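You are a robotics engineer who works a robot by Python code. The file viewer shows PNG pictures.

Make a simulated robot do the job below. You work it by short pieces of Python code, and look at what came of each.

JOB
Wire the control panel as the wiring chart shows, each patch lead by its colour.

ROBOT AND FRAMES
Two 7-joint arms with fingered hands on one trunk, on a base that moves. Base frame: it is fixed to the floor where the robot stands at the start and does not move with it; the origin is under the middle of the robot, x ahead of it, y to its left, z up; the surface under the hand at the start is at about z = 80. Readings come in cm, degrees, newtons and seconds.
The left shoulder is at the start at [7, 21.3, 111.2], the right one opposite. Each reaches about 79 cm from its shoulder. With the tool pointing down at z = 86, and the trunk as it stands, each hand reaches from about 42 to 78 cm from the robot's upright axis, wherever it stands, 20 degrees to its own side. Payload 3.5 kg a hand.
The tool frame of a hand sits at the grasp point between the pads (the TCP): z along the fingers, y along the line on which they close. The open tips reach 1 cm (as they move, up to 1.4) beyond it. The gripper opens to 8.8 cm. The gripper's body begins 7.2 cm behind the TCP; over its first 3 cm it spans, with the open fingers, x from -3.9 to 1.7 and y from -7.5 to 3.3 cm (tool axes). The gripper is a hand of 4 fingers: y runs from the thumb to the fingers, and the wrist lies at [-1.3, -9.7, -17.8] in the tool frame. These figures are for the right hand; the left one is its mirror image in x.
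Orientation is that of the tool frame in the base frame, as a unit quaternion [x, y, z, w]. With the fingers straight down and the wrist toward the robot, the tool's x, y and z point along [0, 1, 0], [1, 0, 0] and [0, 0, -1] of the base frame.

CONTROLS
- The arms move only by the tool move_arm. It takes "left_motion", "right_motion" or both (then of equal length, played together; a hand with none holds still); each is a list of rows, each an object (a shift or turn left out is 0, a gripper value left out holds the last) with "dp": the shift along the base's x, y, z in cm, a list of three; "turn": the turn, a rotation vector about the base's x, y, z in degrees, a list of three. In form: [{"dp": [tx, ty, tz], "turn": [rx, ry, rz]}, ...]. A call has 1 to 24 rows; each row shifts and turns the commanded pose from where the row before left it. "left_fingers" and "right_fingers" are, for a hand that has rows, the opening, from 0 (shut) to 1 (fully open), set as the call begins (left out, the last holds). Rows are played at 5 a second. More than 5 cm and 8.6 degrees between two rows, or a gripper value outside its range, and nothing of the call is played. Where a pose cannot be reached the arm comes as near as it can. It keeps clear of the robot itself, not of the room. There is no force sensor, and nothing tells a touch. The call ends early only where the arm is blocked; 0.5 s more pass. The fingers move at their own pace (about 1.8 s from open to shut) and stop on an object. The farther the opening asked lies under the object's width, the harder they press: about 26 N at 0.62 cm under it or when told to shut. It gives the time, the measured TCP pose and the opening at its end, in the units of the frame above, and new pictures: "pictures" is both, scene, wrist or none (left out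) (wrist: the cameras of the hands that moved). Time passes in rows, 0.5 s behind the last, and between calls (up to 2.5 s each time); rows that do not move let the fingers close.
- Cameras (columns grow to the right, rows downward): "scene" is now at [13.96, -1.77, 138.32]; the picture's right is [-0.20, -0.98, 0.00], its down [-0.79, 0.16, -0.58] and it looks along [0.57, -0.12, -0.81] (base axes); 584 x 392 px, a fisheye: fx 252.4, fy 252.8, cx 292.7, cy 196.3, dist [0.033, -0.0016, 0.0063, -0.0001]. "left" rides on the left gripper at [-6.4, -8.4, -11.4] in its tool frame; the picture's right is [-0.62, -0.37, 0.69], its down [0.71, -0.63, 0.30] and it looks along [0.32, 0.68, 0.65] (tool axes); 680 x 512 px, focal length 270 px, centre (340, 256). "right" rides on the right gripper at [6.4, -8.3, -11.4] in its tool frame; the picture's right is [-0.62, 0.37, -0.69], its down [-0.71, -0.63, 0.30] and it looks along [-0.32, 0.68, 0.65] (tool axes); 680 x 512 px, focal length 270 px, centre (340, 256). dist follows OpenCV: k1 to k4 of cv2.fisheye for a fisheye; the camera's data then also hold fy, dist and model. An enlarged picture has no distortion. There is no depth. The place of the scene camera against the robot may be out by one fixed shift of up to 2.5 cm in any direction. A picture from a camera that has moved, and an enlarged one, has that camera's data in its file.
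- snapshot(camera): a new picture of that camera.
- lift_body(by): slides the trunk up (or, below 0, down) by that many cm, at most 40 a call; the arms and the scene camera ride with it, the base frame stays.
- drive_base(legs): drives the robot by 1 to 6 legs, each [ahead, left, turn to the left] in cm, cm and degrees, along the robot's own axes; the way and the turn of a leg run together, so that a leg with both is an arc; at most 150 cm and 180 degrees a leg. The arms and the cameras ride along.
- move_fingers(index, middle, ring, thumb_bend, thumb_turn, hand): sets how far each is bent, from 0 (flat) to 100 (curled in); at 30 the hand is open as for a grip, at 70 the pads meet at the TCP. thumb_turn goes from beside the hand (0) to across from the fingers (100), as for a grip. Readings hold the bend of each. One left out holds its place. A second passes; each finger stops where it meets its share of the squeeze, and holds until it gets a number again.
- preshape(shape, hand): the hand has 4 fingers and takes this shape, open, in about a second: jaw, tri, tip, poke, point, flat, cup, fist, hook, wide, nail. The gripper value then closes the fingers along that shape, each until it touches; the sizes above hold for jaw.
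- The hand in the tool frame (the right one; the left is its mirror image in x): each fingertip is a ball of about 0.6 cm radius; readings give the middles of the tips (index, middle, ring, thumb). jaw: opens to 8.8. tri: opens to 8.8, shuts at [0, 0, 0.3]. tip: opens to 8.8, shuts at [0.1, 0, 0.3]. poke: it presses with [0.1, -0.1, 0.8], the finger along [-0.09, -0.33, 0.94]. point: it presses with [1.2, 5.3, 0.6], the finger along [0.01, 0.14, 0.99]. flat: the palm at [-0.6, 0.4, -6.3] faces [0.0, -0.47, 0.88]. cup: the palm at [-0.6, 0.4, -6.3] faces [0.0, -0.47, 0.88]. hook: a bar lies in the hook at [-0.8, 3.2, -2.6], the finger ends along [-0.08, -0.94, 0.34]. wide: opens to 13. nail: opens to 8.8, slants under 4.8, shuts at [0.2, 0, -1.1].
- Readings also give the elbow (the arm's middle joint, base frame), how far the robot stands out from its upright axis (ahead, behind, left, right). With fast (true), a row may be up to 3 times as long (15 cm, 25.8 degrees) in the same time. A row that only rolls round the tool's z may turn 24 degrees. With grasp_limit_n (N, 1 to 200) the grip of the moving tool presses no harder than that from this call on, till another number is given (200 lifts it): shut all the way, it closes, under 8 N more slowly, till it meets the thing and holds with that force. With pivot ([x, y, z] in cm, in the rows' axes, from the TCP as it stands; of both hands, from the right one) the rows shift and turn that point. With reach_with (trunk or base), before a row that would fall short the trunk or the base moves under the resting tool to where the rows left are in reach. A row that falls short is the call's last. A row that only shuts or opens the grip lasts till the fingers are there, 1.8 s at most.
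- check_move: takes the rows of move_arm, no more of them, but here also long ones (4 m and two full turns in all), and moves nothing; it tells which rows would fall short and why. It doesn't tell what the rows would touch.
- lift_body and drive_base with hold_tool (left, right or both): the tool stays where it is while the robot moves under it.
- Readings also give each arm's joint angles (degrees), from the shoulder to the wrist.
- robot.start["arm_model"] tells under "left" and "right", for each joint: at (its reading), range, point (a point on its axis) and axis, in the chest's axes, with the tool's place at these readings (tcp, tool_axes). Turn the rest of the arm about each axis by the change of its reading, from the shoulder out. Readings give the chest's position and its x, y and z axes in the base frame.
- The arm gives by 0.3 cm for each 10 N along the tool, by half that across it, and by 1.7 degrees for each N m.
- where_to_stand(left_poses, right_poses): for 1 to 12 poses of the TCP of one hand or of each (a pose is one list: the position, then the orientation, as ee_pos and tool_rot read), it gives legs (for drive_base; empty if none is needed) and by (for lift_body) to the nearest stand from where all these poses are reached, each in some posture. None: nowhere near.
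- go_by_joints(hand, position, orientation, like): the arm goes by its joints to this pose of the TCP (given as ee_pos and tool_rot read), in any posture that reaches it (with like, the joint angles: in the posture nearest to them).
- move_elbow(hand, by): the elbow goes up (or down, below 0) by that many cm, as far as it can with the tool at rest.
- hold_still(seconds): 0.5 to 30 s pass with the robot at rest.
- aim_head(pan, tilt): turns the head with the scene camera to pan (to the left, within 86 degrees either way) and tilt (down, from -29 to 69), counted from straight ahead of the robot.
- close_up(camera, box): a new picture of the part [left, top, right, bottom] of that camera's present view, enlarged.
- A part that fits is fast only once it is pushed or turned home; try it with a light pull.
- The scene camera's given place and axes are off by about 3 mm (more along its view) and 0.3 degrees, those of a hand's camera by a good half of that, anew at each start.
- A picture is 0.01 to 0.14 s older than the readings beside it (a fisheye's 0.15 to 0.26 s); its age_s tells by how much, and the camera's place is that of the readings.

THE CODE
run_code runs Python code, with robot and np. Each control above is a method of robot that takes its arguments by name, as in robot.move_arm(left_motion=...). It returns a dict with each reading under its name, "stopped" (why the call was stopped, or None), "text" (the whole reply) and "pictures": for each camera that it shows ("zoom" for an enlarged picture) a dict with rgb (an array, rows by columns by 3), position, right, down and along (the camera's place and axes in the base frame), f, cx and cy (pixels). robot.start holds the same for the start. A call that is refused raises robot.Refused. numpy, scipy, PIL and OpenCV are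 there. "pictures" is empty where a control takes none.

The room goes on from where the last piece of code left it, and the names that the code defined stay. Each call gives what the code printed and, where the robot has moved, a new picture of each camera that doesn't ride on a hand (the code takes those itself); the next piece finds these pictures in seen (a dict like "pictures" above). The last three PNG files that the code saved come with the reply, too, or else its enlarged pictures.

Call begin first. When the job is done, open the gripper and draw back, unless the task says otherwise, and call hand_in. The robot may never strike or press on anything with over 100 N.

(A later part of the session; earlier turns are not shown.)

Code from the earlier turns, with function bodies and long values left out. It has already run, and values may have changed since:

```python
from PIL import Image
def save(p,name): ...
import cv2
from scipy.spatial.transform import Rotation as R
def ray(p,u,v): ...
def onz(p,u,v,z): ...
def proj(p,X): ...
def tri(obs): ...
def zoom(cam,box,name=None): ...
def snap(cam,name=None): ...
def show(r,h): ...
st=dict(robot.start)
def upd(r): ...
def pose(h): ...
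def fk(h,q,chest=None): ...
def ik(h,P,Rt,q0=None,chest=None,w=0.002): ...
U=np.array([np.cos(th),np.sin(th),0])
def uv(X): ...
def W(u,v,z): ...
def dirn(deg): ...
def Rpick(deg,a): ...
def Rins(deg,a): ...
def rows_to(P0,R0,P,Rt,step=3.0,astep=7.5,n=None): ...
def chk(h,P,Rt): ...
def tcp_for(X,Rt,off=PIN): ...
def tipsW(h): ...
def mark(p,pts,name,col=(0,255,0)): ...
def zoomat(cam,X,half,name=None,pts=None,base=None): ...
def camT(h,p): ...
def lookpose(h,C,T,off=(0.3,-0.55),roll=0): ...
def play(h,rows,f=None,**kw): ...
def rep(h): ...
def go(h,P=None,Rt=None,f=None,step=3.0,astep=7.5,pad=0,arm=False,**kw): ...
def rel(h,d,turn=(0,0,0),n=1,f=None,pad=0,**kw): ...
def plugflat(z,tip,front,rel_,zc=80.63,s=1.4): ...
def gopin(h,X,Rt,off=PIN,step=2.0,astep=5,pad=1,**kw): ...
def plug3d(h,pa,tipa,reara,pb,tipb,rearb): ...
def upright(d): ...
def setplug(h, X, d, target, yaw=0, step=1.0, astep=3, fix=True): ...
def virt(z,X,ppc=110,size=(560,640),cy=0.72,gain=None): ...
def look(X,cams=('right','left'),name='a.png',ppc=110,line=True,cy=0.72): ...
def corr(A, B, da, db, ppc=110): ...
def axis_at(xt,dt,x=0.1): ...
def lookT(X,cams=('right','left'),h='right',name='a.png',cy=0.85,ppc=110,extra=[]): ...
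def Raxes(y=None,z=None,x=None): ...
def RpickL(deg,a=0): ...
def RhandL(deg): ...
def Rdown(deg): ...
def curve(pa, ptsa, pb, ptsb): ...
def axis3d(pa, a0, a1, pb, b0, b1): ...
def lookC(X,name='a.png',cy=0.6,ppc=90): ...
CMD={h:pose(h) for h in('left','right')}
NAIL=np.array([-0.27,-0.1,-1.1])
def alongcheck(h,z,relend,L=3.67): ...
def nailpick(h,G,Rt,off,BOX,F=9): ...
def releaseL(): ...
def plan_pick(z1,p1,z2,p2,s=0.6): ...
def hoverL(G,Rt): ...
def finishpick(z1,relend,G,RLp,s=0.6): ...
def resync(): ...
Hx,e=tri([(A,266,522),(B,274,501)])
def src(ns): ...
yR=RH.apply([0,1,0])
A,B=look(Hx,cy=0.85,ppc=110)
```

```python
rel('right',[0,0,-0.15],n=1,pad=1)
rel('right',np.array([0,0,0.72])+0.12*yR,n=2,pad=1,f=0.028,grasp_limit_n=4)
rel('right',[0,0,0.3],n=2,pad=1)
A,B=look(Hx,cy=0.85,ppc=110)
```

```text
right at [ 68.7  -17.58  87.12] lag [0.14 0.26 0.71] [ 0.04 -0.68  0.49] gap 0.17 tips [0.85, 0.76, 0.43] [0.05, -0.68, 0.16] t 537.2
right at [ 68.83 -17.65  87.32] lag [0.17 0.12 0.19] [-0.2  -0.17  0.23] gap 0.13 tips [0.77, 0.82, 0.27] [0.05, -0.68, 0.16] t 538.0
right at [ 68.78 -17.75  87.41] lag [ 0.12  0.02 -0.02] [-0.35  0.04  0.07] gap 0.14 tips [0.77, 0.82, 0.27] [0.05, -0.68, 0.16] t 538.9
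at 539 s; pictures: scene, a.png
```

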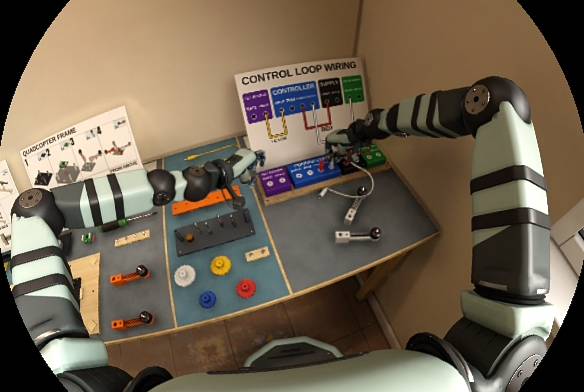

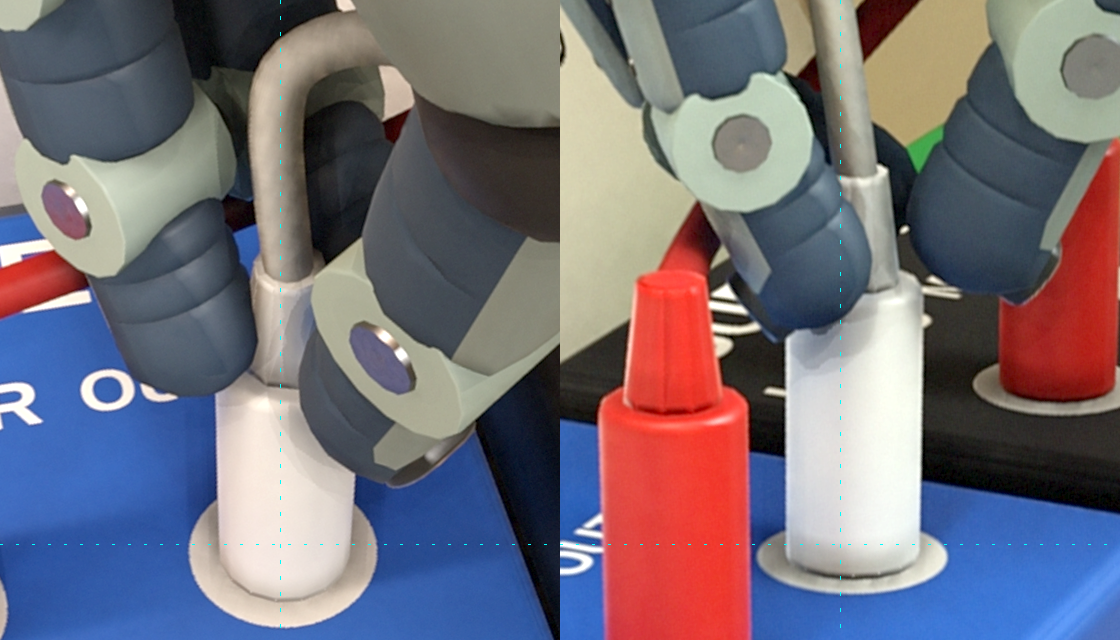

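```python
rel('right',[0,0,0],n=5,f=0.25,grasp_limit_n=10)
rel('right',[0,0,3],n=4,pad=1)
a=snap('left');b=snap('right')
Image.fromarray(np.hstack([a['rgb'],b['rgb']])).save('a.png')
z=zoomat('scene',W(58,-34,86),70,'b.png')
```

```text
right at [ 68.64 -17.94  87.48] lag [-0.02 -0.17  0.05] [-0.25 -0.01  0.07] gap 2.19 tips [0.74, 1.61, 0.34] [-0.05, -1.78, 0.25] t 540.7
right at [ 68.6  -17.66  90.38] lag [-0.06  0.11 -0.05] [-0.35  0.04  0.07] gap 2.19 tips [0.74, 1.61, 0.34] [-0.05, -1.78, 0.25] t 541.9
at 542 s; pictures: scene, a.png, b.png
```

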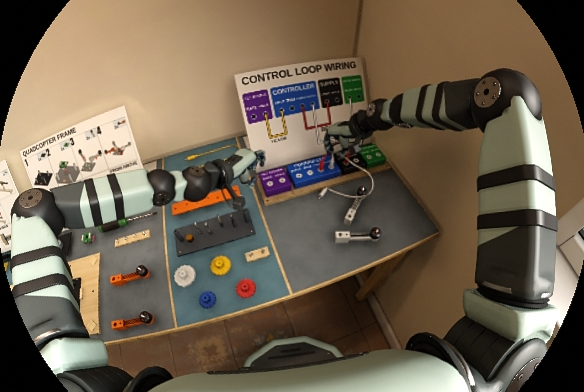

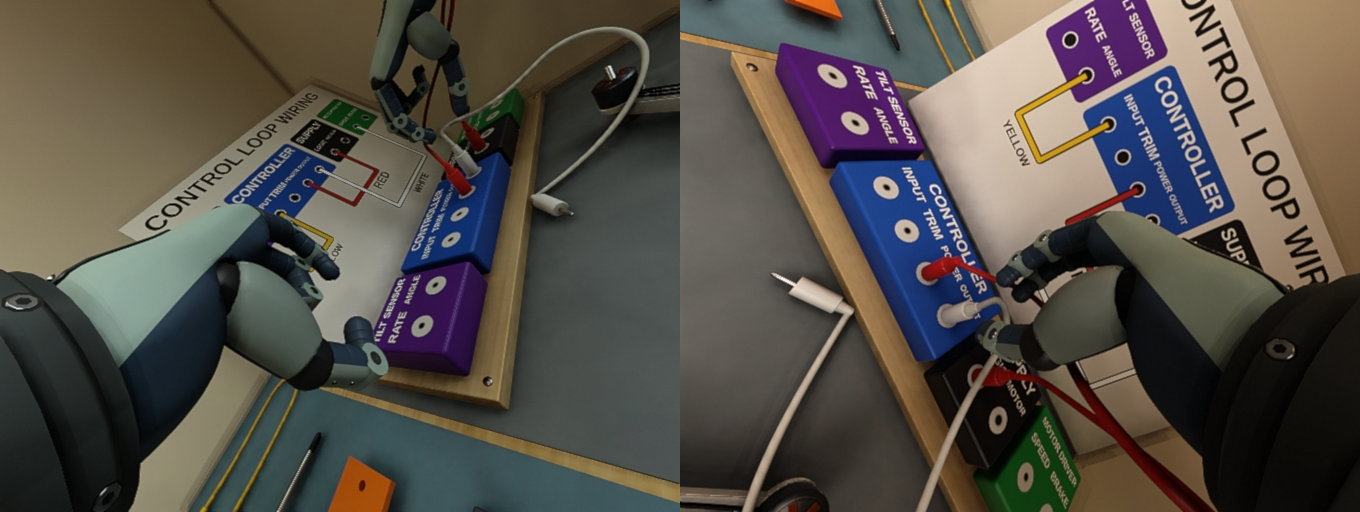

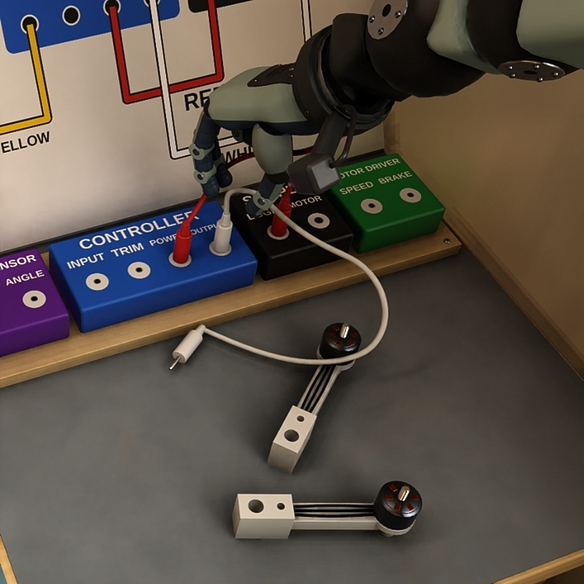

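```python
rel('right',[0,0,3],n=3,pad=1)
a=zoomat('left',W(62,-35,91),110);z=zoomat('scene',W(60,-34,89),60)
Image.fromarray(np.hstack([cv2.resize(a['rgb'],(776,584)),z['rgb']])).save('a.png')
```

```text
right at [ 68.73 -17.72  93.44] lag [0.07 0.05 0.01] [-0.25 -0.01  0.07] gap 2.15 tips [0.74, 1.61, 0.34] [-0.05, -1.78, 0.25] t 542.8
at 543 s; pictures: scene, a.png
```

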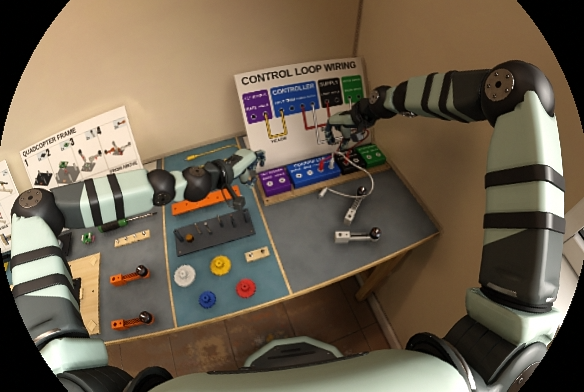

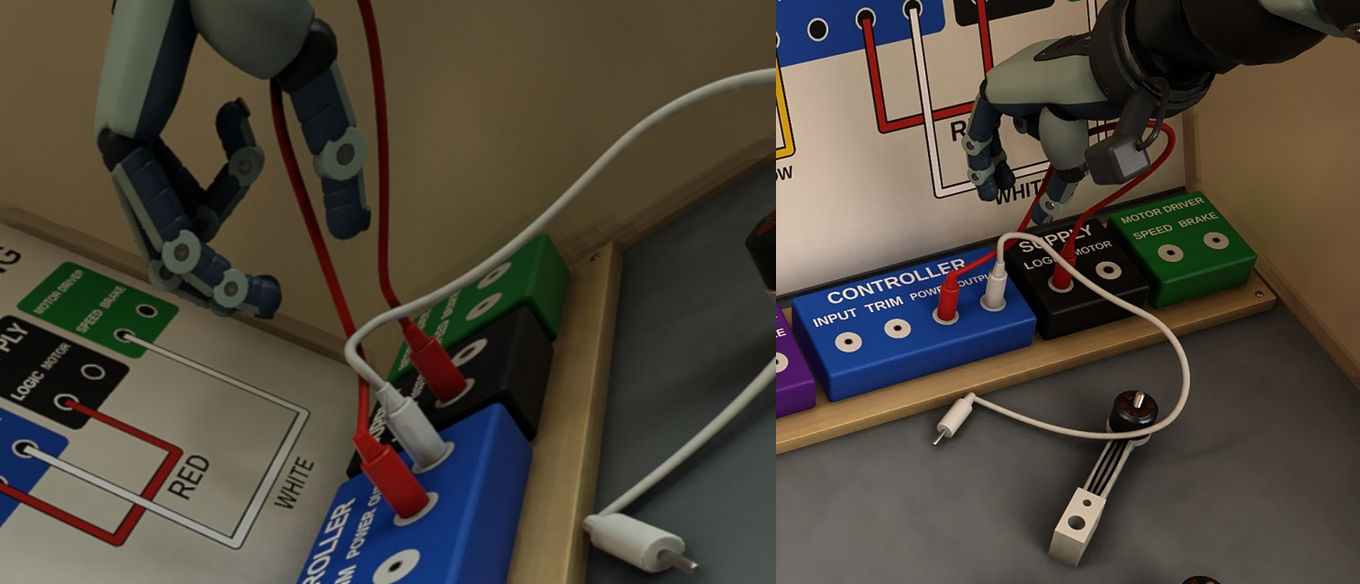

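```python
go('right',CMD['right'][0]+[0,0,4]+W(-3,2,0)-W(0,0,0),step=2)
go('right',W(54,-30,103),Rdown(45),step=2.5,pad=1,arm=True)
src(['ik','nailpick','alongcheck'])
Xp=W(57,-26,80.6)
z1=zoomat('right',Xp,45,'a.png');z2=zoomat('left',Xp,55,'b.png')
```

```text
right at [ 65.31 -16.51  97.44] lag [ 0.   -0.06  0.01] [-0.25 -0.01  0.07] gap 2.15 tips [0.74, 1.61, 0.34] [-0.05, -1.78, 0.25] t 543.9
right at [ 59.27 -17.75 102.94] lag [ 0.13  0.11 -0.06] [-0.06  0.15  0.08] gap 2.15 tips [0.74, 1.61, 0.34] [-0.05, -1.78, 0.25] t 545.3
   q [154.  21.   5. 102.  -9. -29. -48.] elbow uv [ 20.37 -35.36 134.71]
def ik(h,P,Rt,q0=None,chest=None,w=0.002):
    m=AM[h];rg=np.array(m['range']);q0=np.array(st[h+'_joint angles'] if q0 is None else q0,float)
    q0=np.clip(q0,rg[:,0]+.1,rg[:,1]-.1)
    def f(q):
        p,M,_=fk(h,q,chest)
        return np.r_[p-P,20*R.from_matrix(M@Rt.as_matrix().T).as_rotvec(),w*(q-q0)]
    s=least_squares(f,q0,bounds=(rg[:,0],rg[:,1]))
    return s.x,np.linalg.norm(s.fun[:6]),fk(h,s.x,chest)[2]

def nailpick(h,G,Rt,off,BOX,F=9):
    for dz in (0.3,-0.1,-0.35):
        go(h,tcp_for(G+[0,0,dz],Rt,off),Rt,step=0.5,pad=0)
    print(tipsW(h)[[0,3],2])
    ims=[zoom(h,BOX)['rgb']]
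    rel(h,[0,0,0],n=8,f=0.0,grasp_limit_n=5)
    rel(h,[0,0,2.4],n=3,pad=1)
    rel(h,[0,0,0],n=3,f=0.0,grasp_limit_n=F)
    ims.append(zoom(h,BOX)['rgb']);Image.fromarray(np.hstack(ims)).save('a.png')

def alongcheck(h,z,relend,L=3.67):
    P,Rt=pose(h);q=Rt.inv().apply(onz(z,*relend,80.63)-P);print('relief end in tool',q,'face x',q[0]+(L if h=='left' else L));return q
at 545 s; pictures: scene, a.png, b.png
```

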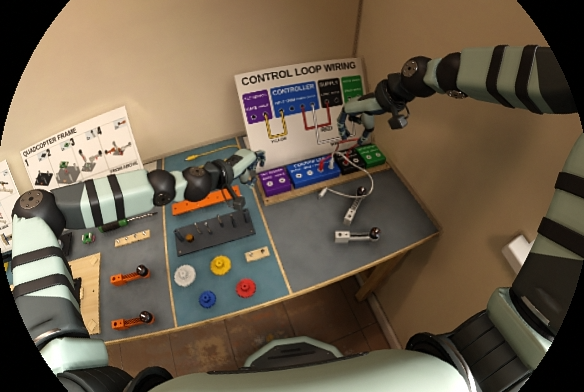

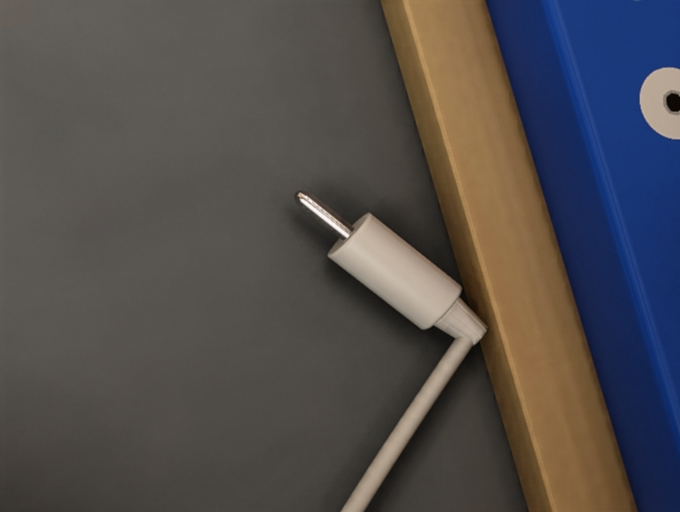

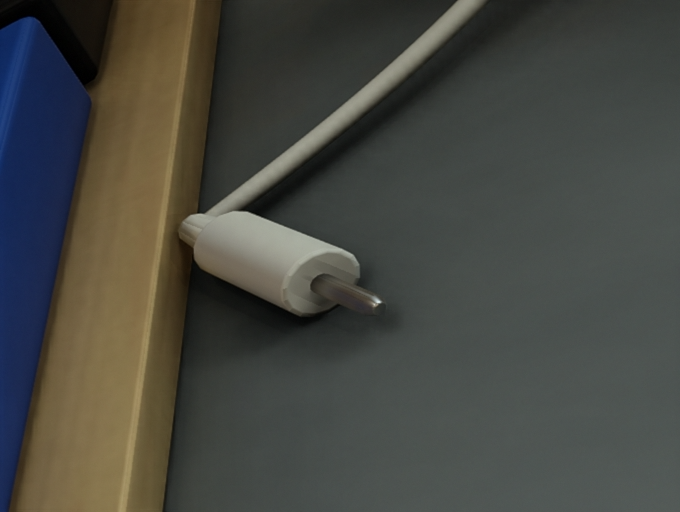

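```python
G,dg=plan_pick(z1,[(297,195),(348,234),(481,335)],z2,[(383,306),(322,285),(190,229)],s=0.55)
for d_ in (dg,dg-10,dg-20):
    Rt=RpickL(d_);q,e,el=ik('left',tcp_for(G,Rt,NAIL),Rt);print(round(d_),np.round(q),round(e,2),el)
Rt=RpickL(dg);chk('left',tcp_for(G+[0,0,7],Rt,NAIL),Rt)
Rt=Rpick(dg,0);q,e,el=ik('right',tcp_for(G,Rt,NAIL*[-1,1,1]),Rt);print(np.round(q),round(e,2),uv(el))
```

```text
(array([ 60.38, -11.93,  80.6 ]), [0.02, 0.02]) (array([ 61.41, -12.8 ,  80.55]), [0.0, 0.0]) (array([ 64.13, -15.21,  80.59]), [0.01, 0.01])
G [ 61.83 -13.16  80.63] [ 57.63 -25.98  80.63] 138.83185688452937
139 [ 55. -23. 121.  47.   5.  98. -74.] 3.15 [[ 12.93  15.78 111.03]
 [ 12.93  22.53 111.03]
 [ 19.61  19.06 106.36]
 [ 35.26   8.71  97.26]
 [ 48.52  -9.27  97.05]
 [ 51.95 -15.63  97.4 ]
 [ 54.52 -13.6   92.98]]
129 [ 56. -23. 121.  47.   7.  94. -80.] 1.91 [[ 12.93  15.78 111.03]
 [ 12.93  22.53 111.03]
 [ 19.66  19.06 106.43]
 [ 35.39   8.7   97.48]
 [ 48.71  -9.23  97.16]
 [ 51.96 -15.68  97.29]
 [ 54.77 -13.9   92.91]]
119 [ 56. -23. 121.  46.   9.  90. -87.] 0.71 [[ 12.93  15.78 111.03]
 [ 12.93  22.53 111.03]
 [ 19.7   19.06 106.5 ]
 [ 35.54   8.71  97.72]
 [ 49.06  -9.07  97.35]
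 [ 52.16 -15.6   97.27]
 [ 55.14 -14.11  92.89]]
left hand would fall short: row 11, 12 (row 11: the arm would meet the robot's body; short by 1.4 cm and 7.0 degrees; no clear posture reaches the last pose from here; it does with the base 0.0 cm ahead and -10.0 to the left; it does with the tool turned by [-20.0, -23.0, 0.0] degrees about the base axes; with reach_with the robot looks for a place from which the rows are in reach)
left fingertips at the last pose, as now bent (base frame): [[63.2, -11.4, 87.7], [60.9, -12.6, 90.6], [59.7, -11.9, 91.3], [60.3, -14.5, 87.8]]
Traceback (most recent call last):
  File "code147", line 5, in <module>
    Rt=Rpick(dg,0);q,e,el=ik('right',tcp_for(G,Rt,NAIL*[-1,1,1]),Rt);print(np.round(q),round(e,2),uv(el))
                                                                                                  ~~^^^^
  File "code6", line 25, in uv
    def uv(X): X=np.array(X); return np.array([X@U,X@V,X[2]])
                                     ~~~~~~~~^^^^^^^^^^^^^^^^
ValueError: setting an array element with a sequence. The requested array has an inhomogeneous shape after 1 dimensions. The detected shape was (3,) + inhomogeneous part.
at 545 s; pictures: scene
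```

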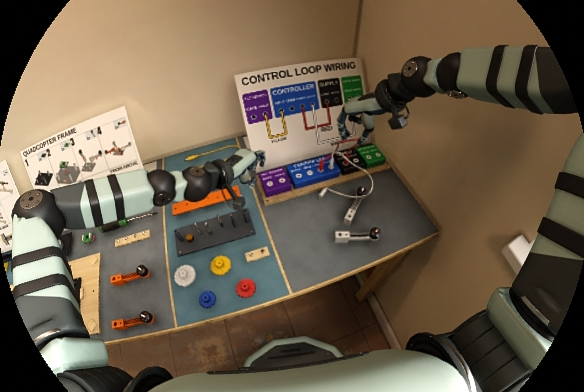

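```python
NAILR=NAIL*[-1,1,1]
upd(robot.preshape(shape='nail',hand='right'))
RpR=Rpick(dg,-22)
for d_ in (dg,95):
    Rt=Rpick(d_,-22);q,e,el=ik('right',tcp_for(G,Rt,NAILR),Rt);print(np.round(q),round(e,2),uv(el[3]))
gopin('right',W(55.5,-24,96),RpR,off=NAILR,step=2.5,pad=0,f=0.25)
gopin('right',G+[0,0,5.5]-1.0*U,RpR,off=NAILR,step=2,pad=1)
T=tipsW('right');print(st['right_fingertips'])
z1=zoomat('right',G+[0,0,2],70,None);z2=zoomat('left',G+[0,0,3.5],90,None)
mark(z1,[G,T[0],T[3]],'a.png');mark(z2,[G,T[0],T[3]],'b.png')
```

```text
[120.   6.   8. 102.  -8.  20. -61.] 0.0 [ 34.17 -30.53 123.04]
[119. -14.  14.  97.  31.  13.   3.] 0.0 [ 35.68 -20.16 122.29]
right at [ 59.8  -12.06  94.89] lag [-0.09 -0.02 -0.19] [-0.22  0.04 -0.02] gap 2.5 tips [0.15, 1.72, -0.97] [0.1, -2.16, -1.13] t 547.8
   q [148.   4.  10. 115.  -4.   7. -53.] elbow uv [ 25.36 -27.95 134.56]
right at [ 61.45 -13.76  85.11] lag [ 0.04 -0.03 -0.1 ] [-0.22  0.04 -0.02] gap 2.21 tips [0.15, 1.72, -0.97] [0.19, -1.81, -1.12] t 549.5
   q [130.   6.   7. 109.  -8.  17. -59.] elbow uv [ 31.31 -30.14 128.03]
[[0.15, 1.72, -0.97], [-0.69, -0.29, -3.97], [-2.1, -0.54, -4.61], [0.19, -1.81, -1.12]]
at 549 s; pictures: scene, a.png, b.png
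```

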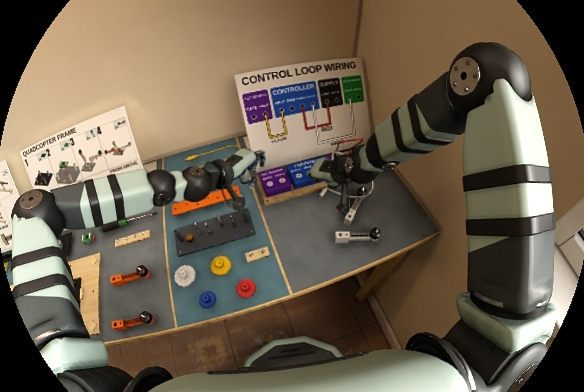

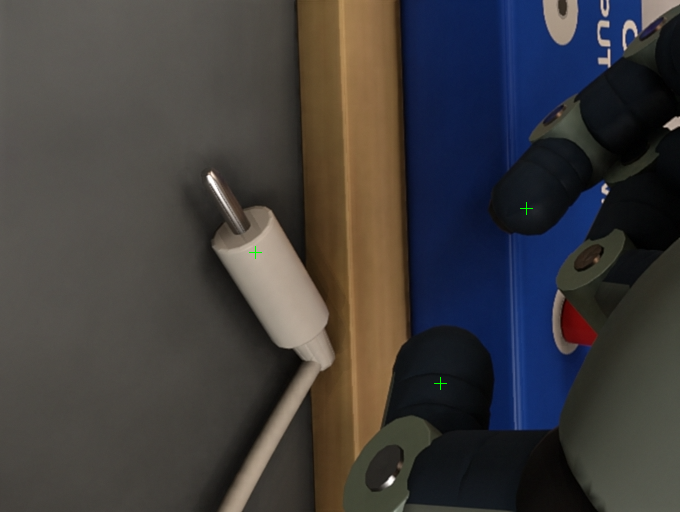

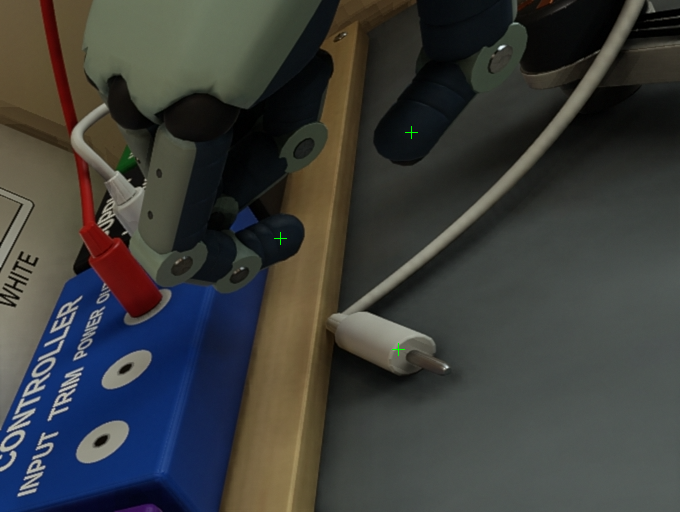

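```python
gopin('right',W(54,-28,93),Rdown(25),off=NAILR,step=2.5,pad=1)
upd(robot.preshape(shape='poke',hand='right'));print(st['right_fingertips'])
Xp=W(55,-33,82)
z1=zoomat('right',Xp,120,'a.png');z2=zoomat('left',Xp,120,'b.png');z3=zoomat('scene',Xp,45,'c.png')
```

```text
right at [ 58.94 -16.14  92.02] lag [ 0.02 -0.03  0.12] [-0.35  0.09  0.07] gap 2.21 tips [0.15, 1.72, -0.97] [0.19, -1.81, -1.12] t 551.2
   q [143.  15.   8. 113.  -2.   1. -32.] elbow uv [ 25.46 -33.61 132.06]
[[0.22, 0.36, 0.41], [-0.84, -0.32, -3.55], [-2.12, -0.58, -4.4], [1.03, 0.1, -2.99]]
at 553 s; pictures: scene, a.png, b.png, c.png
```

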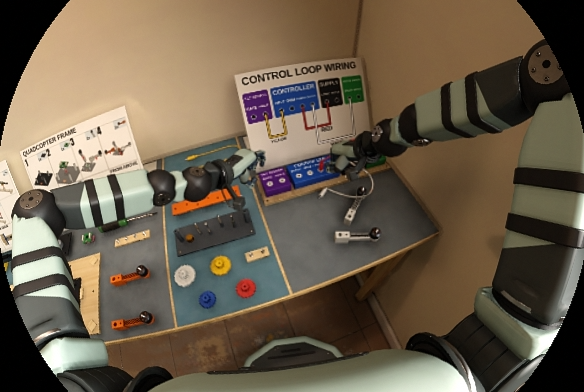

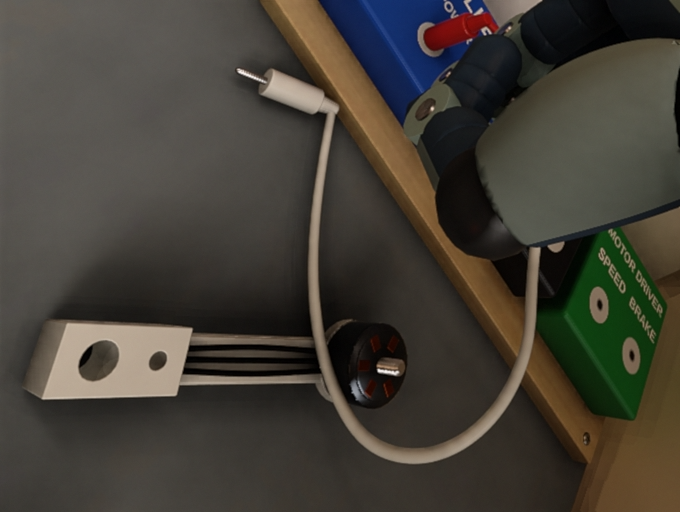

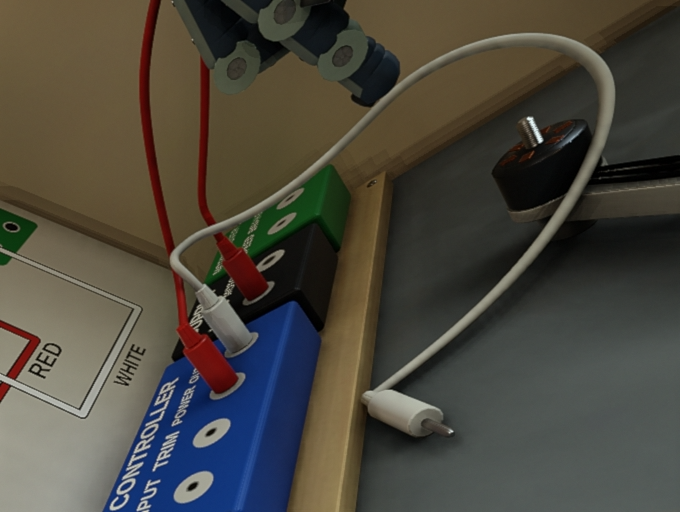

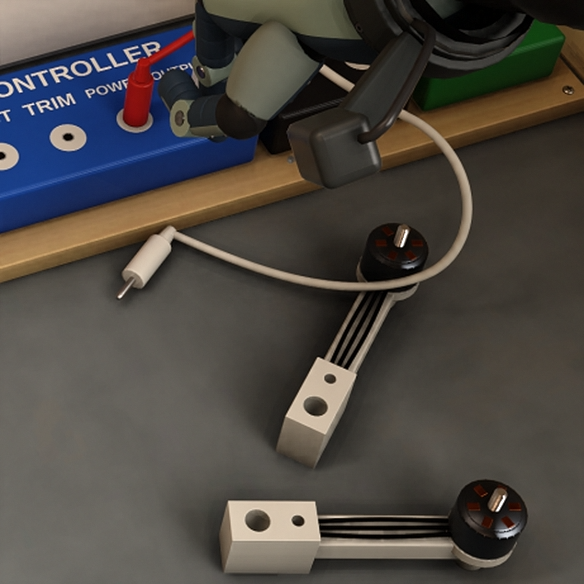

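```python
def cord3d(pa,La,pb,Lb):
    Lb=np.array(Lb,float);t=np.linspace(0,len(Lb)-1,400);Q=np.c_[np.interp(t,range(len(Lb)),Lb[:,0]),np.interp(t,range(len(Lb)),Lb[:,1])]
    out=[];j0=0
    for a in La:
        es=[tri([(pa,*a),(pb,*q)]) for q in Q[j0:j0+130]]
        k=int(np.argmin([sum(e[1]) for e in es]));j0+=k;out.append(es[k][0]);print(a,uv(es[k][0]),es[k][1])
    return out
C=cord3d(z1,[(332,112),(323,160),(316,220),(314,290),(322,355),(345,415),(385,452),(430,456),(490,415),(525,350),(534,260)],z2,[(378,392),(410,367),(470,318),(520,267),(565,208),(595,150),(608,95),(590,58),(545,40),(490,44),(430,68),(380,107),(330,155),(280,195),(220,228)])
```

```text
(332, 112) [ 59.14 -28.44  80.7 ] [0.12, 0.12]
(323, 160) [ 57.65 -29.89  80.51] [0.0, 0.0]
(316, 220) [ 55.76 -31.59  80.6 ] [0.01, 0.01]
(314, 290) [ 53.67 -33.3   81.33] [0.0, 0.0]
(322, 355) [ 52.17 -34.86  82.19] [0.0, 0.0]
(345, 415) [ 51.72 -37.42  81.7 ] [0.0, 0.0]
(385, 452) [ 50.78 -37.06  85.43] [0.0, 0.0]
(430, 456) [ 51.41 -37.87  86.43] [0.01, 0.01]
(490, 415) [ 53.13 -38.04  87.87] [0.0, 0.0]
(525, 350) [ 55.29 -37.7   88.39] [0.01, 0.01]
(534, 260) [ 58.07 -36.38  88.2 ] [0.0, 0.0]
at 553 s; pictures: none, as the robot has not moved
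```

```python
PK=np.array([0.22,0.36,0.41])
Rk=Rdown(-8);Rk=R.from_rotvec(Rk.apply([1,0,0])*np.radians(-15))*Rk;print(Rk.apply([0,0,1]))
if Rk.apply([0,0,1])[0]<0:
    Rk=Rdown(-8);Rk=R.from_rotvec(Rk.apply([1,0,0])*np.radians(15))*Rk;print(Rk.apply([0,0,1]))
gopin('right',W(56,-29.5,89),Rk,off=PK,step=2.0,pad=0)
gopin('right',W(58.1,-31.0,83.0),Rk,off=PK,step=1.5,pad=1)
T=tipsW('right');print(uv(T[0]))
z2=zoomat('left',W(57,-31,84),85,'a.png',[T[0],W(58.1,-31,80)])
```

```text
[ 0.26 -0.04 -0.97]
right at [ 60.43 -17.01  89.27] lag [-0.07  0.09 -0.03] [-0.02  0.09  0.14] gap 0.0 tips [0.21, -0.06, 0.2] [0.5, -0.27, -3.41] t 554.9
   q [136.   4.  16. 120.  26.  34.  14.] elbow uv [ 29.62 -28.42 130.77]
right at [ 62.8  -18.02  83.3 ] lag [-0.07  0.1  -0.  ] [-0.17  0.11  0.04] gap 0.0 tips [0.21, -0.06, 0.2] [0.5, -0.27, -3.41] t 556.3
   q [124.   4.  12. 111.  21.  38.  10.] elbow uv [ 33.74 -29.1  125.73]
[ 57.61 -30.74  83.09]
at 556 s; pictures: scene, a.png
```

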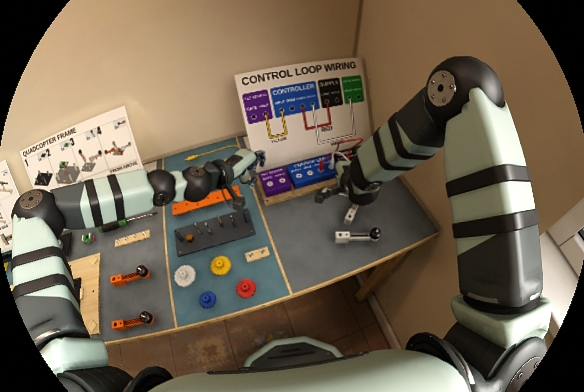

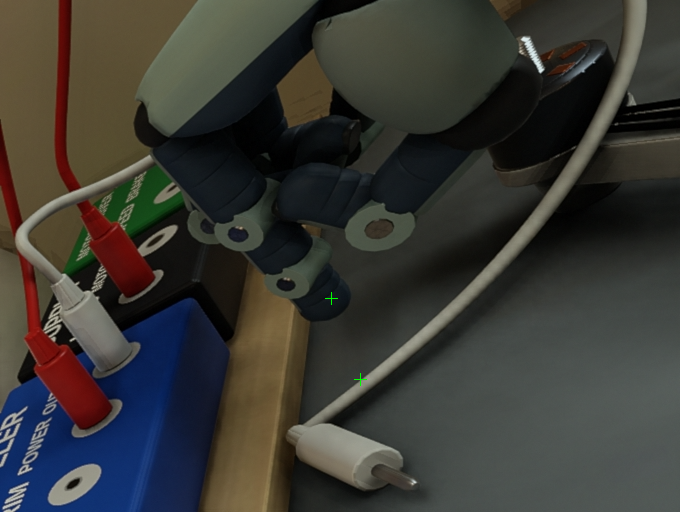

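```python
PK=np.array([0.21,-0.06,0.2])
gopin('right',W(58.35,-31.0,82.0),Rk,off=PK,step=1.0,pad=0)
gopin('right',W(58.35,-31.0,80.72),Rk,off=PK,step=0.6,pad=1)
ims=[zoomat('left',W(57,-30,83),85)['rgb']]
gopin('right',W(55.6,-29.2,80.72),Rk,off=PK,step=0.6,pad=1)
ims.append(zoomat('left',W(57,-30,83),85)['rgb']);Image.fromarray(np.hstack(ims)).save('a.png')
```

```text
right at [ 63.51 -18.13  82.09] lag [-0.07 -0.01 -0.12] [-0.12  0.02  0.21] gap 0.0 tips [0.21, -0.06, 0.2] [0.5, -0.27, -3.41] t 557.1
   q [122.   4.  12. 108.  21.  38.  10.] elbow uv [ 34.12 -29.1  124.31]
right at [ 63.53 -18.06  80.83] lag [-0.05  0.06 -0.1 ] [-0.03  0.1   0.22] gap 0.0 tips [0.21, -0.06, 0.2] [0.5, -0.27, -3.41] t 558.3
   q [119.   3.  12. 107.  20.  39.  10.] elbow uv [ 34.4  -29.22 123.37]
right at [ 60.51 -16.82  80.86] lag [ 0.    0.13 -0.07] [-0.04 -0.06  0.23] gap 0.0 tips [0.21, -0.06, 0.2] [0.5, -0.27, -3.41] t 559.9
   q [120.   2.  14. 113.  26.  43.  16.] elbow uv [ 34.45 -28.11 123.68]
at 560 s; pictures: scene, a.png
```

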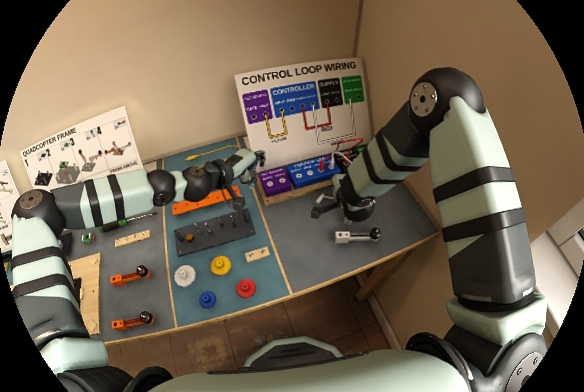

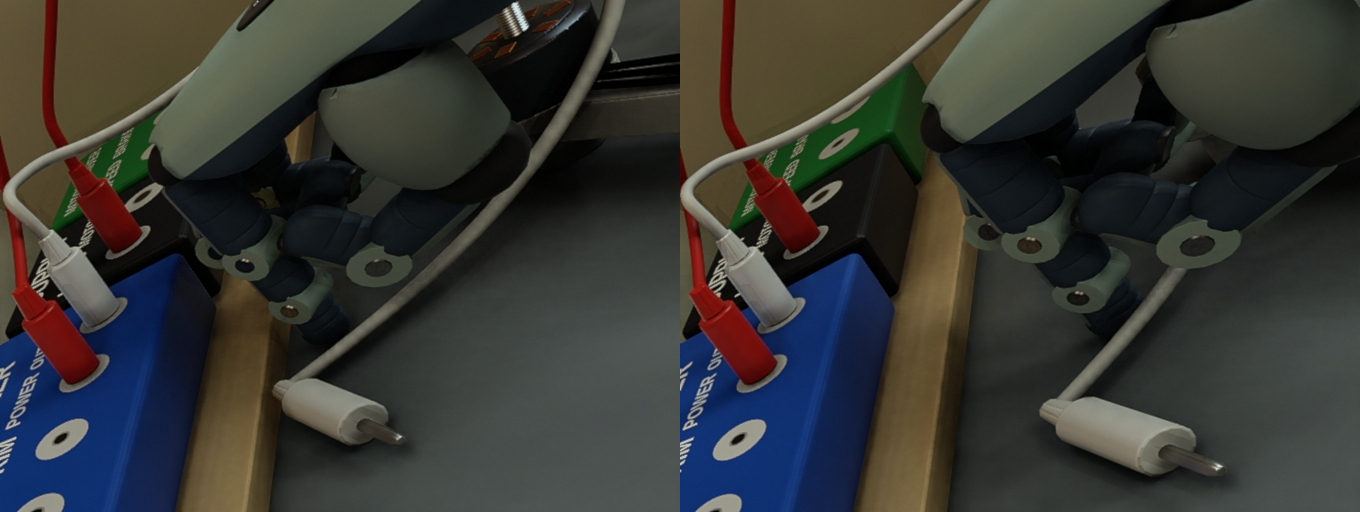

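```python
gopin('right',W(54.0,-28.6,80.72),Rk,off=PK,step=0.6,pad=1)
ims=[zoomat('left',W(54,-28,83),100)['rgb']]
gopin('right',W(54.6,-29.2,81.2),Rk,off=PK,step=0.5,pad=0)
gopin('right',W(56,-29.5,89),Rk,off=PK,step=1.5,pad=1)
z2=zoomat('left',W(54,-28,83),100);ims.append(z2['rgb']);Image.fromarray(np.hstack(ims)).save('a.png')
z1=zoomat('right',W(54,-27,81),110,'b.png')
```

```text
right at [ 58.7  -16.69  80.98] lag [-0.12  0.01  0.05] [-0.03  0.1   0.22] gap 0.0 tips [0.21, -0.06, 0.2] [0.5, -0.27, -3.41] t 561.0
   q [121.   2.  16. 117.  30.  46.  19.] elbow uv [ 34.47 -27.88 124.  ]
right at [ 59.5  -17.11  81.34] lag [-0.03  0.05 -0.07] [-0.03  0.1   0.22] gap 0.0 tips [0.21, -0.06, 0.2] [0.5, -0.27, -3.41] t 561.9
   q [122.   2.  15. 116.  27.  44.  17.] elbow uv [ 34.09 -28.57 124.07]
right at [ 60.99 -17.08  89.12] lag [ 0.03  0.08 -0.09] [-0.03  0.1   0.22] gap 0.0 tips [0.21, -0.06, 0.2] [0.5, -0.27, -3.41] t 563.7
   q [136.   4.  16. 119.  26.  33.  13.] elbow uv [ 30.38 -28.79 130.09]
at 564 s; pictures: scene, a.png, b.png
```

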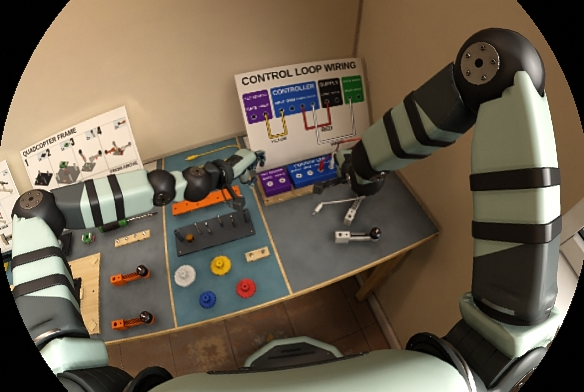

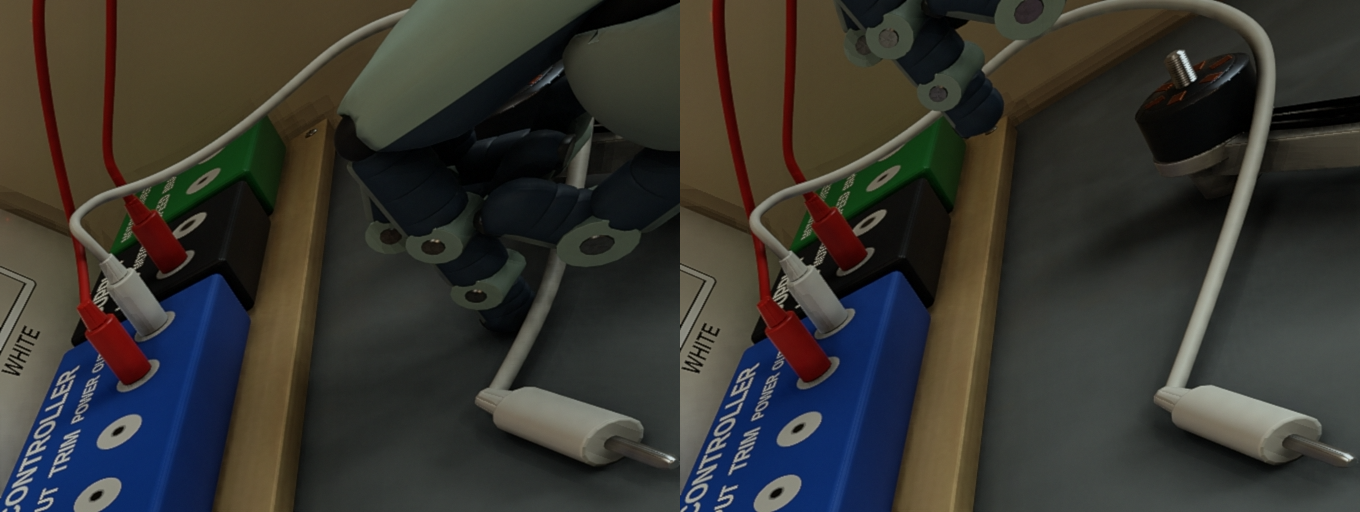

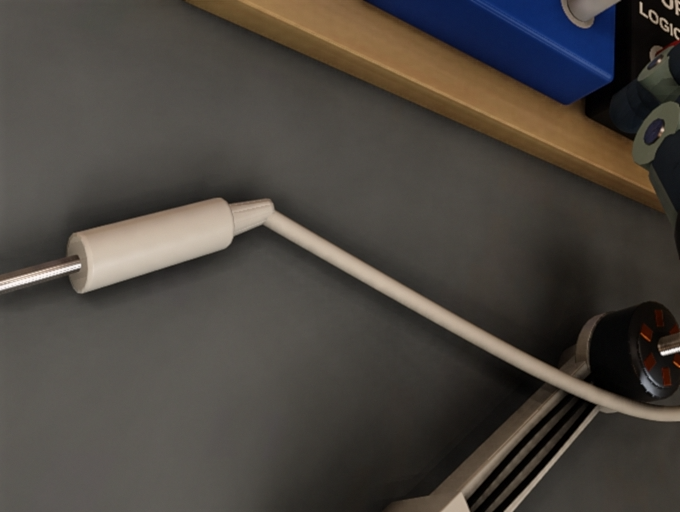

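```python
Xp=W(52,-23,80.6)
z1=zoomat('right',Xp,80,'a.png');z2=zoomat('left',Xp,55,'b.png')
```

```text
at 564 s; pictures: a.png, b.png
```

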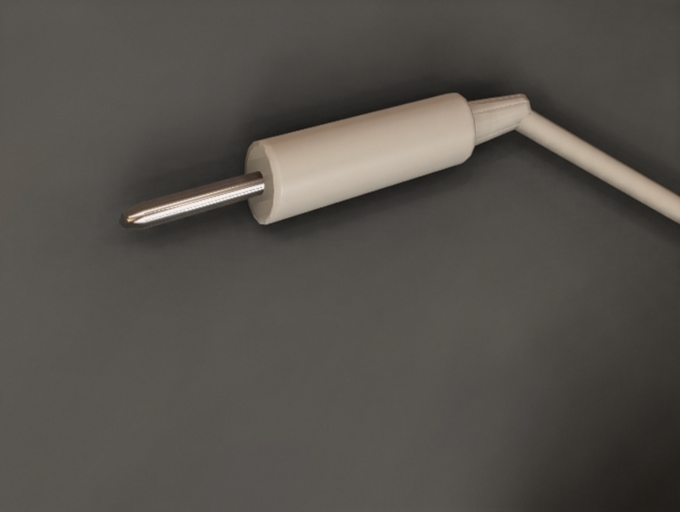

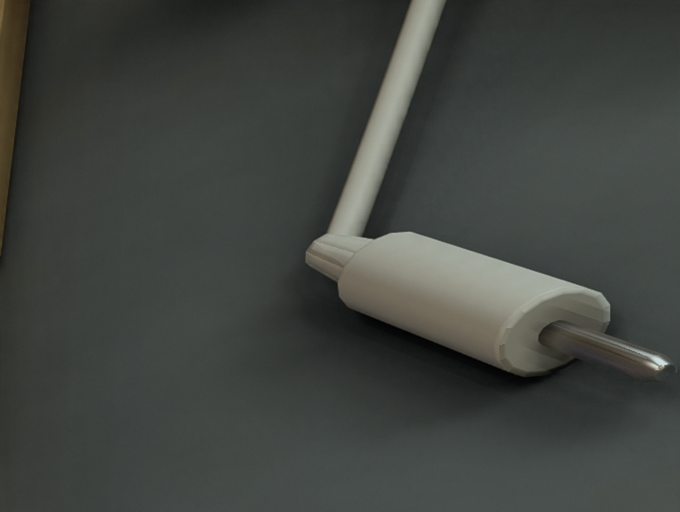

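```python
G,dg=plan_pick(z1,[(122,220),(264,182),(528,108)],z2,[(675,370),(552,336),(318,250)],s=0.55)
Rr=G-dirn(dg)*3.12
Rk2=Rdown(10);Rk2=R.from_rotvec(Rk2.apply([1,0,0])*np.radians(-10))*Rk2
def arcp(a,z=80.72): return np.r_[(Rr+dirn(a)*4.55+dirn(a+90)*0.8)[:2],z]
gopin('right',arcp(dg+10,86),Rk2,off=PK,step=2.5,pad=0)
gopin('right',arcp(dg+10,81.6),Rk2,off=PK,step=1.5,pad=0)
gopin('right',arcp(dg+10),Rk2,off=PK,step=0.5,pad=1)
ims=[zoomat('left',Xp,90)['rgb']]
for a in (dg-5,dg-20,dg-35): gopin('right',arcp(a),Rk2,off=PK,step=0.6,pad=0)
ims.append(zoomat('left',Xp,90)['rgb']);Image.fromarray(np.hstack(ims)).save('a.png')
```

```text
(array([55.28, -9.43, 80.51]), [0.08, 0.08]) (array([ 56.37, -10.44,  80.36]), [0.05, 0.05]) (array([ 59.03, -12.97,  80.43]), [0.01, 0.01])
G [ 56.77 -10.82  80.63] [ 53.18 -22.62  80.63] 136.70084199621184
right at [ 54.77 -11.2   86.07] lag [-0.09  0.13 -0.14] [-0.24  0.2   0.  ] gap 0.0 tips [0.21, -0.06, 0.2] [0.5, -0.27, -3.41] t 564.9
   q [135.   5.  17. 127.  12.  38.  -5.] elbow uv [ 30.29 -29.02 129.78]
right at [ 54.83 -11.25  81.81] lag [-0.03  0.08  0.  ] [-0.23  0.21 -0.08] gap 0.0 tips [0.21, -0.06, 0.2] [0.5, -0.27, -3.41] t 565.9
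   q [126.   4.  16. 124.  10.  44.  -7.] elbow uv [ 32.78 -29.05 125.88]
right at [ 54.82 -11.13  80.91] lag [-0.04  0.2  -0.02] [-0.23  0.21 -0.08] gap 0.0 tips [0.21, -0.06, 0.2] [0.5, -0.27, -3.41] t 566.7
   q [124.   4.  16. 123.  10.  44.  -7.] elbow uv [ 33.2  -29.27 125.41]
right at [ 55.33 -10.13  80.87] lag [-0.14  0.16 -0.06] [-0.23  0.21 -0.08] gap 0.0 tips [0.21, -0.06, 0.2] [0.5, -0.27, -3.41] t 567.5
   q [124.   3.  17. 121.  12.  43.  -5.] elbow uv [ 33.59 -28.41 125.06]
right at [56.34 -9.36 80.93] lag [0.   0.09 0.  ] [-0.15  0.14 -0.08] gap 0.0 tips [0.21, -0.06, 0.2] [0.5, -0.27, -3.41] t 568.4
   q [123.   2.  18. 119.  14.  41.  -4.] elbow uv [ 33.89 -27.66 125.08]
right at [57.39 -8.71 80.95] lag [-0.    0.16  0.02] [-0.15  0.13  0.01] gap 0.0 tips [0.21, -0.06, 0.2] [0.5, -0.27, -3.41] t 569.5
   q [123.   1.  19. 116.  14.  39.  -3.] elbow uv [ 34.12 -27.49 125.07]
at 569 s; pictures: scene, a.png
```

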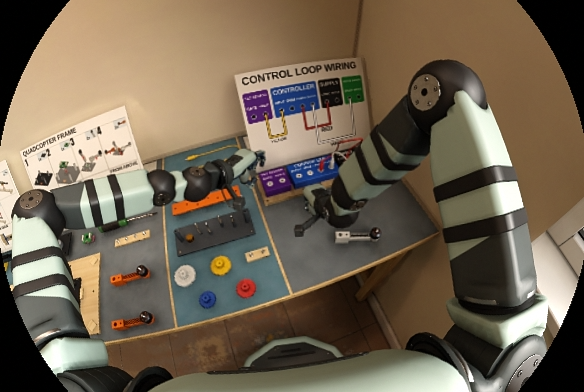

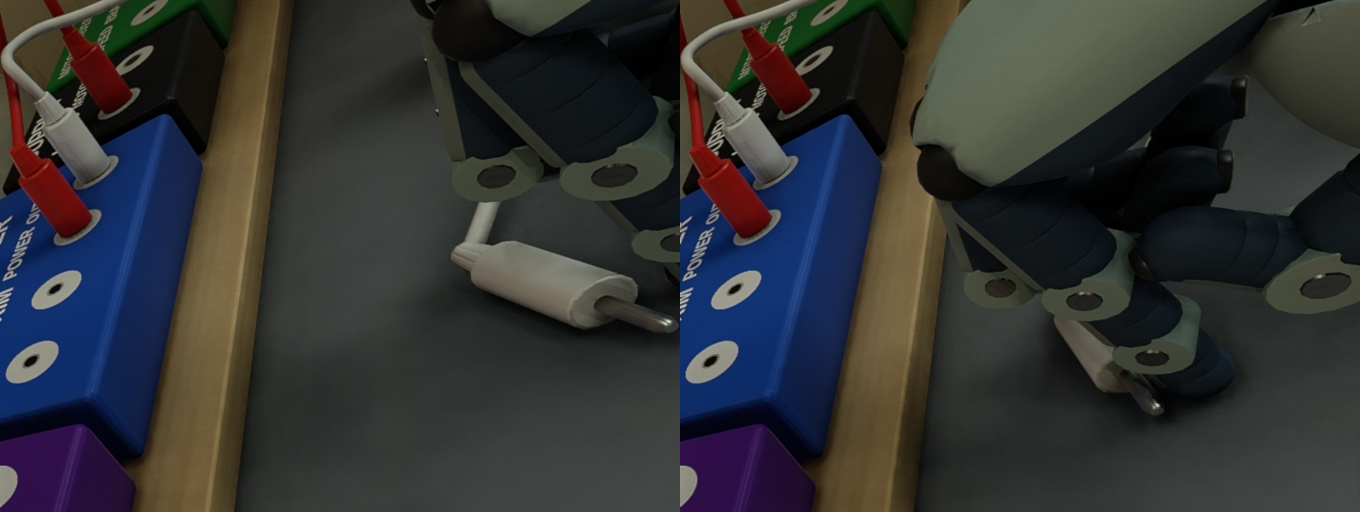

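```python
gopin('right',arcp(dg-30,81.2),Rk2,off=PK,step=0.6,pad=0)
gopin('right',arcp(dg-30,88),Rk2,off=PK,step=2,pad=0)
go('right',W(53,-30,101),Rdown(45),step=2.5,pad=0,arm=True)
upd(robot.preshape(shape='tri',hand='right'))
rel('right',[0,0,0],n=3,f=0.3)
Xp=W(55,-23,80.6)
z1=zoomat('right',Xp,42,'a.png');z2=zoomat('left',Xp,50,'b.png')
```

```text
right at [56.85 -8.85 81.25] lag [-0.17  0.18 -0.16] [-0.15  0.13  0.01] gap 0.0 tips [0.21, -0.06, 0.2] [0.5, -0.27, -3.41] t 570.3
   q [124.   1.  19. 118.  14.  40.  -3.] elbow uv [ 33.67 -27.55 125.21]
right at [57.   -8.73 88.18] lag [-0.02  0.3  -0.03] [-0.15  0.13  0.01] gap 0.0 tips [0.21, -0.06, 0.2] [0.5, -0.27, -3.41] t 571.6
   q [137.   3.  21. 122.  16.  31.  -1.] elbow uv [ 29.86 -27.29 130.77]
right at [ 58.12 -17.98 101.07] lag [-0.04  0.09  0.07] [-0.3  -0.12  0.08] gap 0.0 tips [0.21, -0.06, 0.2] [0.5, -0.27, -3.41] t 573.5
   q [154.  23.   6. 106.  -6. -25. -51.] elbow uv [ 19.91 -36.28 134.18]
right at [ 58.15 -17.97 101.05] lag [-0.01  0.1   0.05] [-0.09 -0.21  0.23] gap 2.7 tips [0.72, 1.92, 0.22] [0.01, -2.04, 0.29] t 576.1
at 576 s; pictures: scene, a.png, b.png
```

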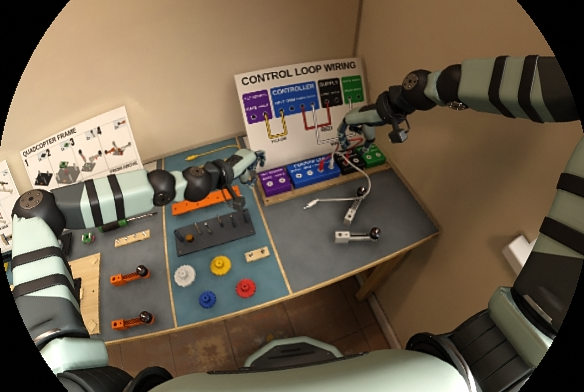

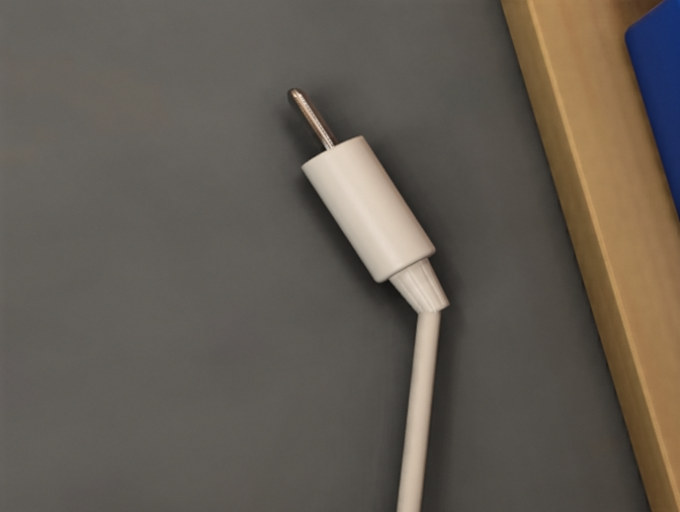

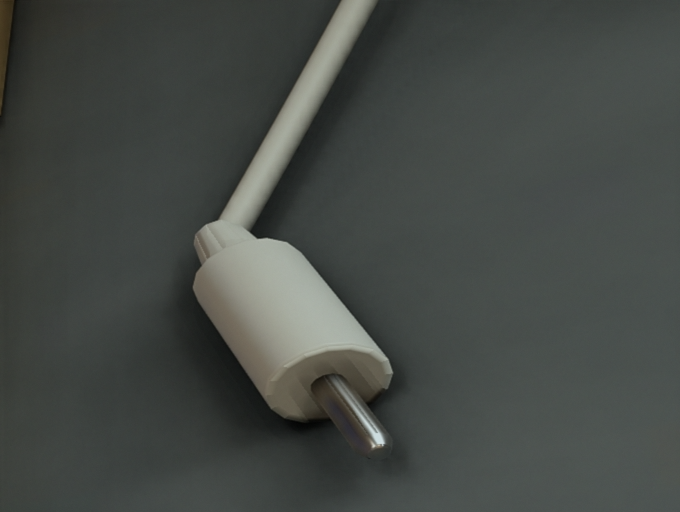

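```python
G,dg=plan_pick(z1,[(294,91),(332,150),(435,308)],z2,[(379,448),(328,390),(215,238)],s=0.55)
for d_ in (dg,dg-8):
    Rt=RpickL(d_);q,e,el=ik('left',tcp_for(G,Rt,NAIL),Rt);print(round(d_),np.round(q),round(e,2),el[3])
RLp=RpickL(dg)
print(robot.check_move(left_motion=rows_to(*pose('left'),tcp_for(G+[0,0,7],RLp,NAIL),RLp,n=12)+[{'dp':[0,0,-2.45]}]*3)['text'][:700])
```

```text
(array([57.83, -7.52, 80.52]), [0.05, 0.05]) (array([58.5 , -8.62, 80.43]), [0.04, 0.04]) (array([ 60.24, -11.74,  80.54]), [0.0, 0.0])
G [58.77 -9.1  80.63] [ 55.5  -21.37  80.63] 119.71346933441892
120 [ 50. -14. 118.  65.   1. 100. -93.] 0.0 [35.04 12.91 94.13]
112 [ 80. -23.  89.  43.  83.  45.  -4.] 0.01 [ 38.46   8.44 106.75]
left hand would fall short: row 12 (row 12: joint 2, 5 at its end (1 is at the shoulder); short by 1.0 cm and 5.0 degrees; the last pose is in reach with the trunk moved by -5.0 cm; with reach_with the robot looks for a place from which the rows are in reach)
left fingertips at the last pose, as now bent (base frame): [[60.7, -7.9, 80.3], [58.1, -8.3, 83.2], [57.2, -7.3, 83.9], [57.0, -9.9, 80.4]]
at 576 s; pictures: scene
```

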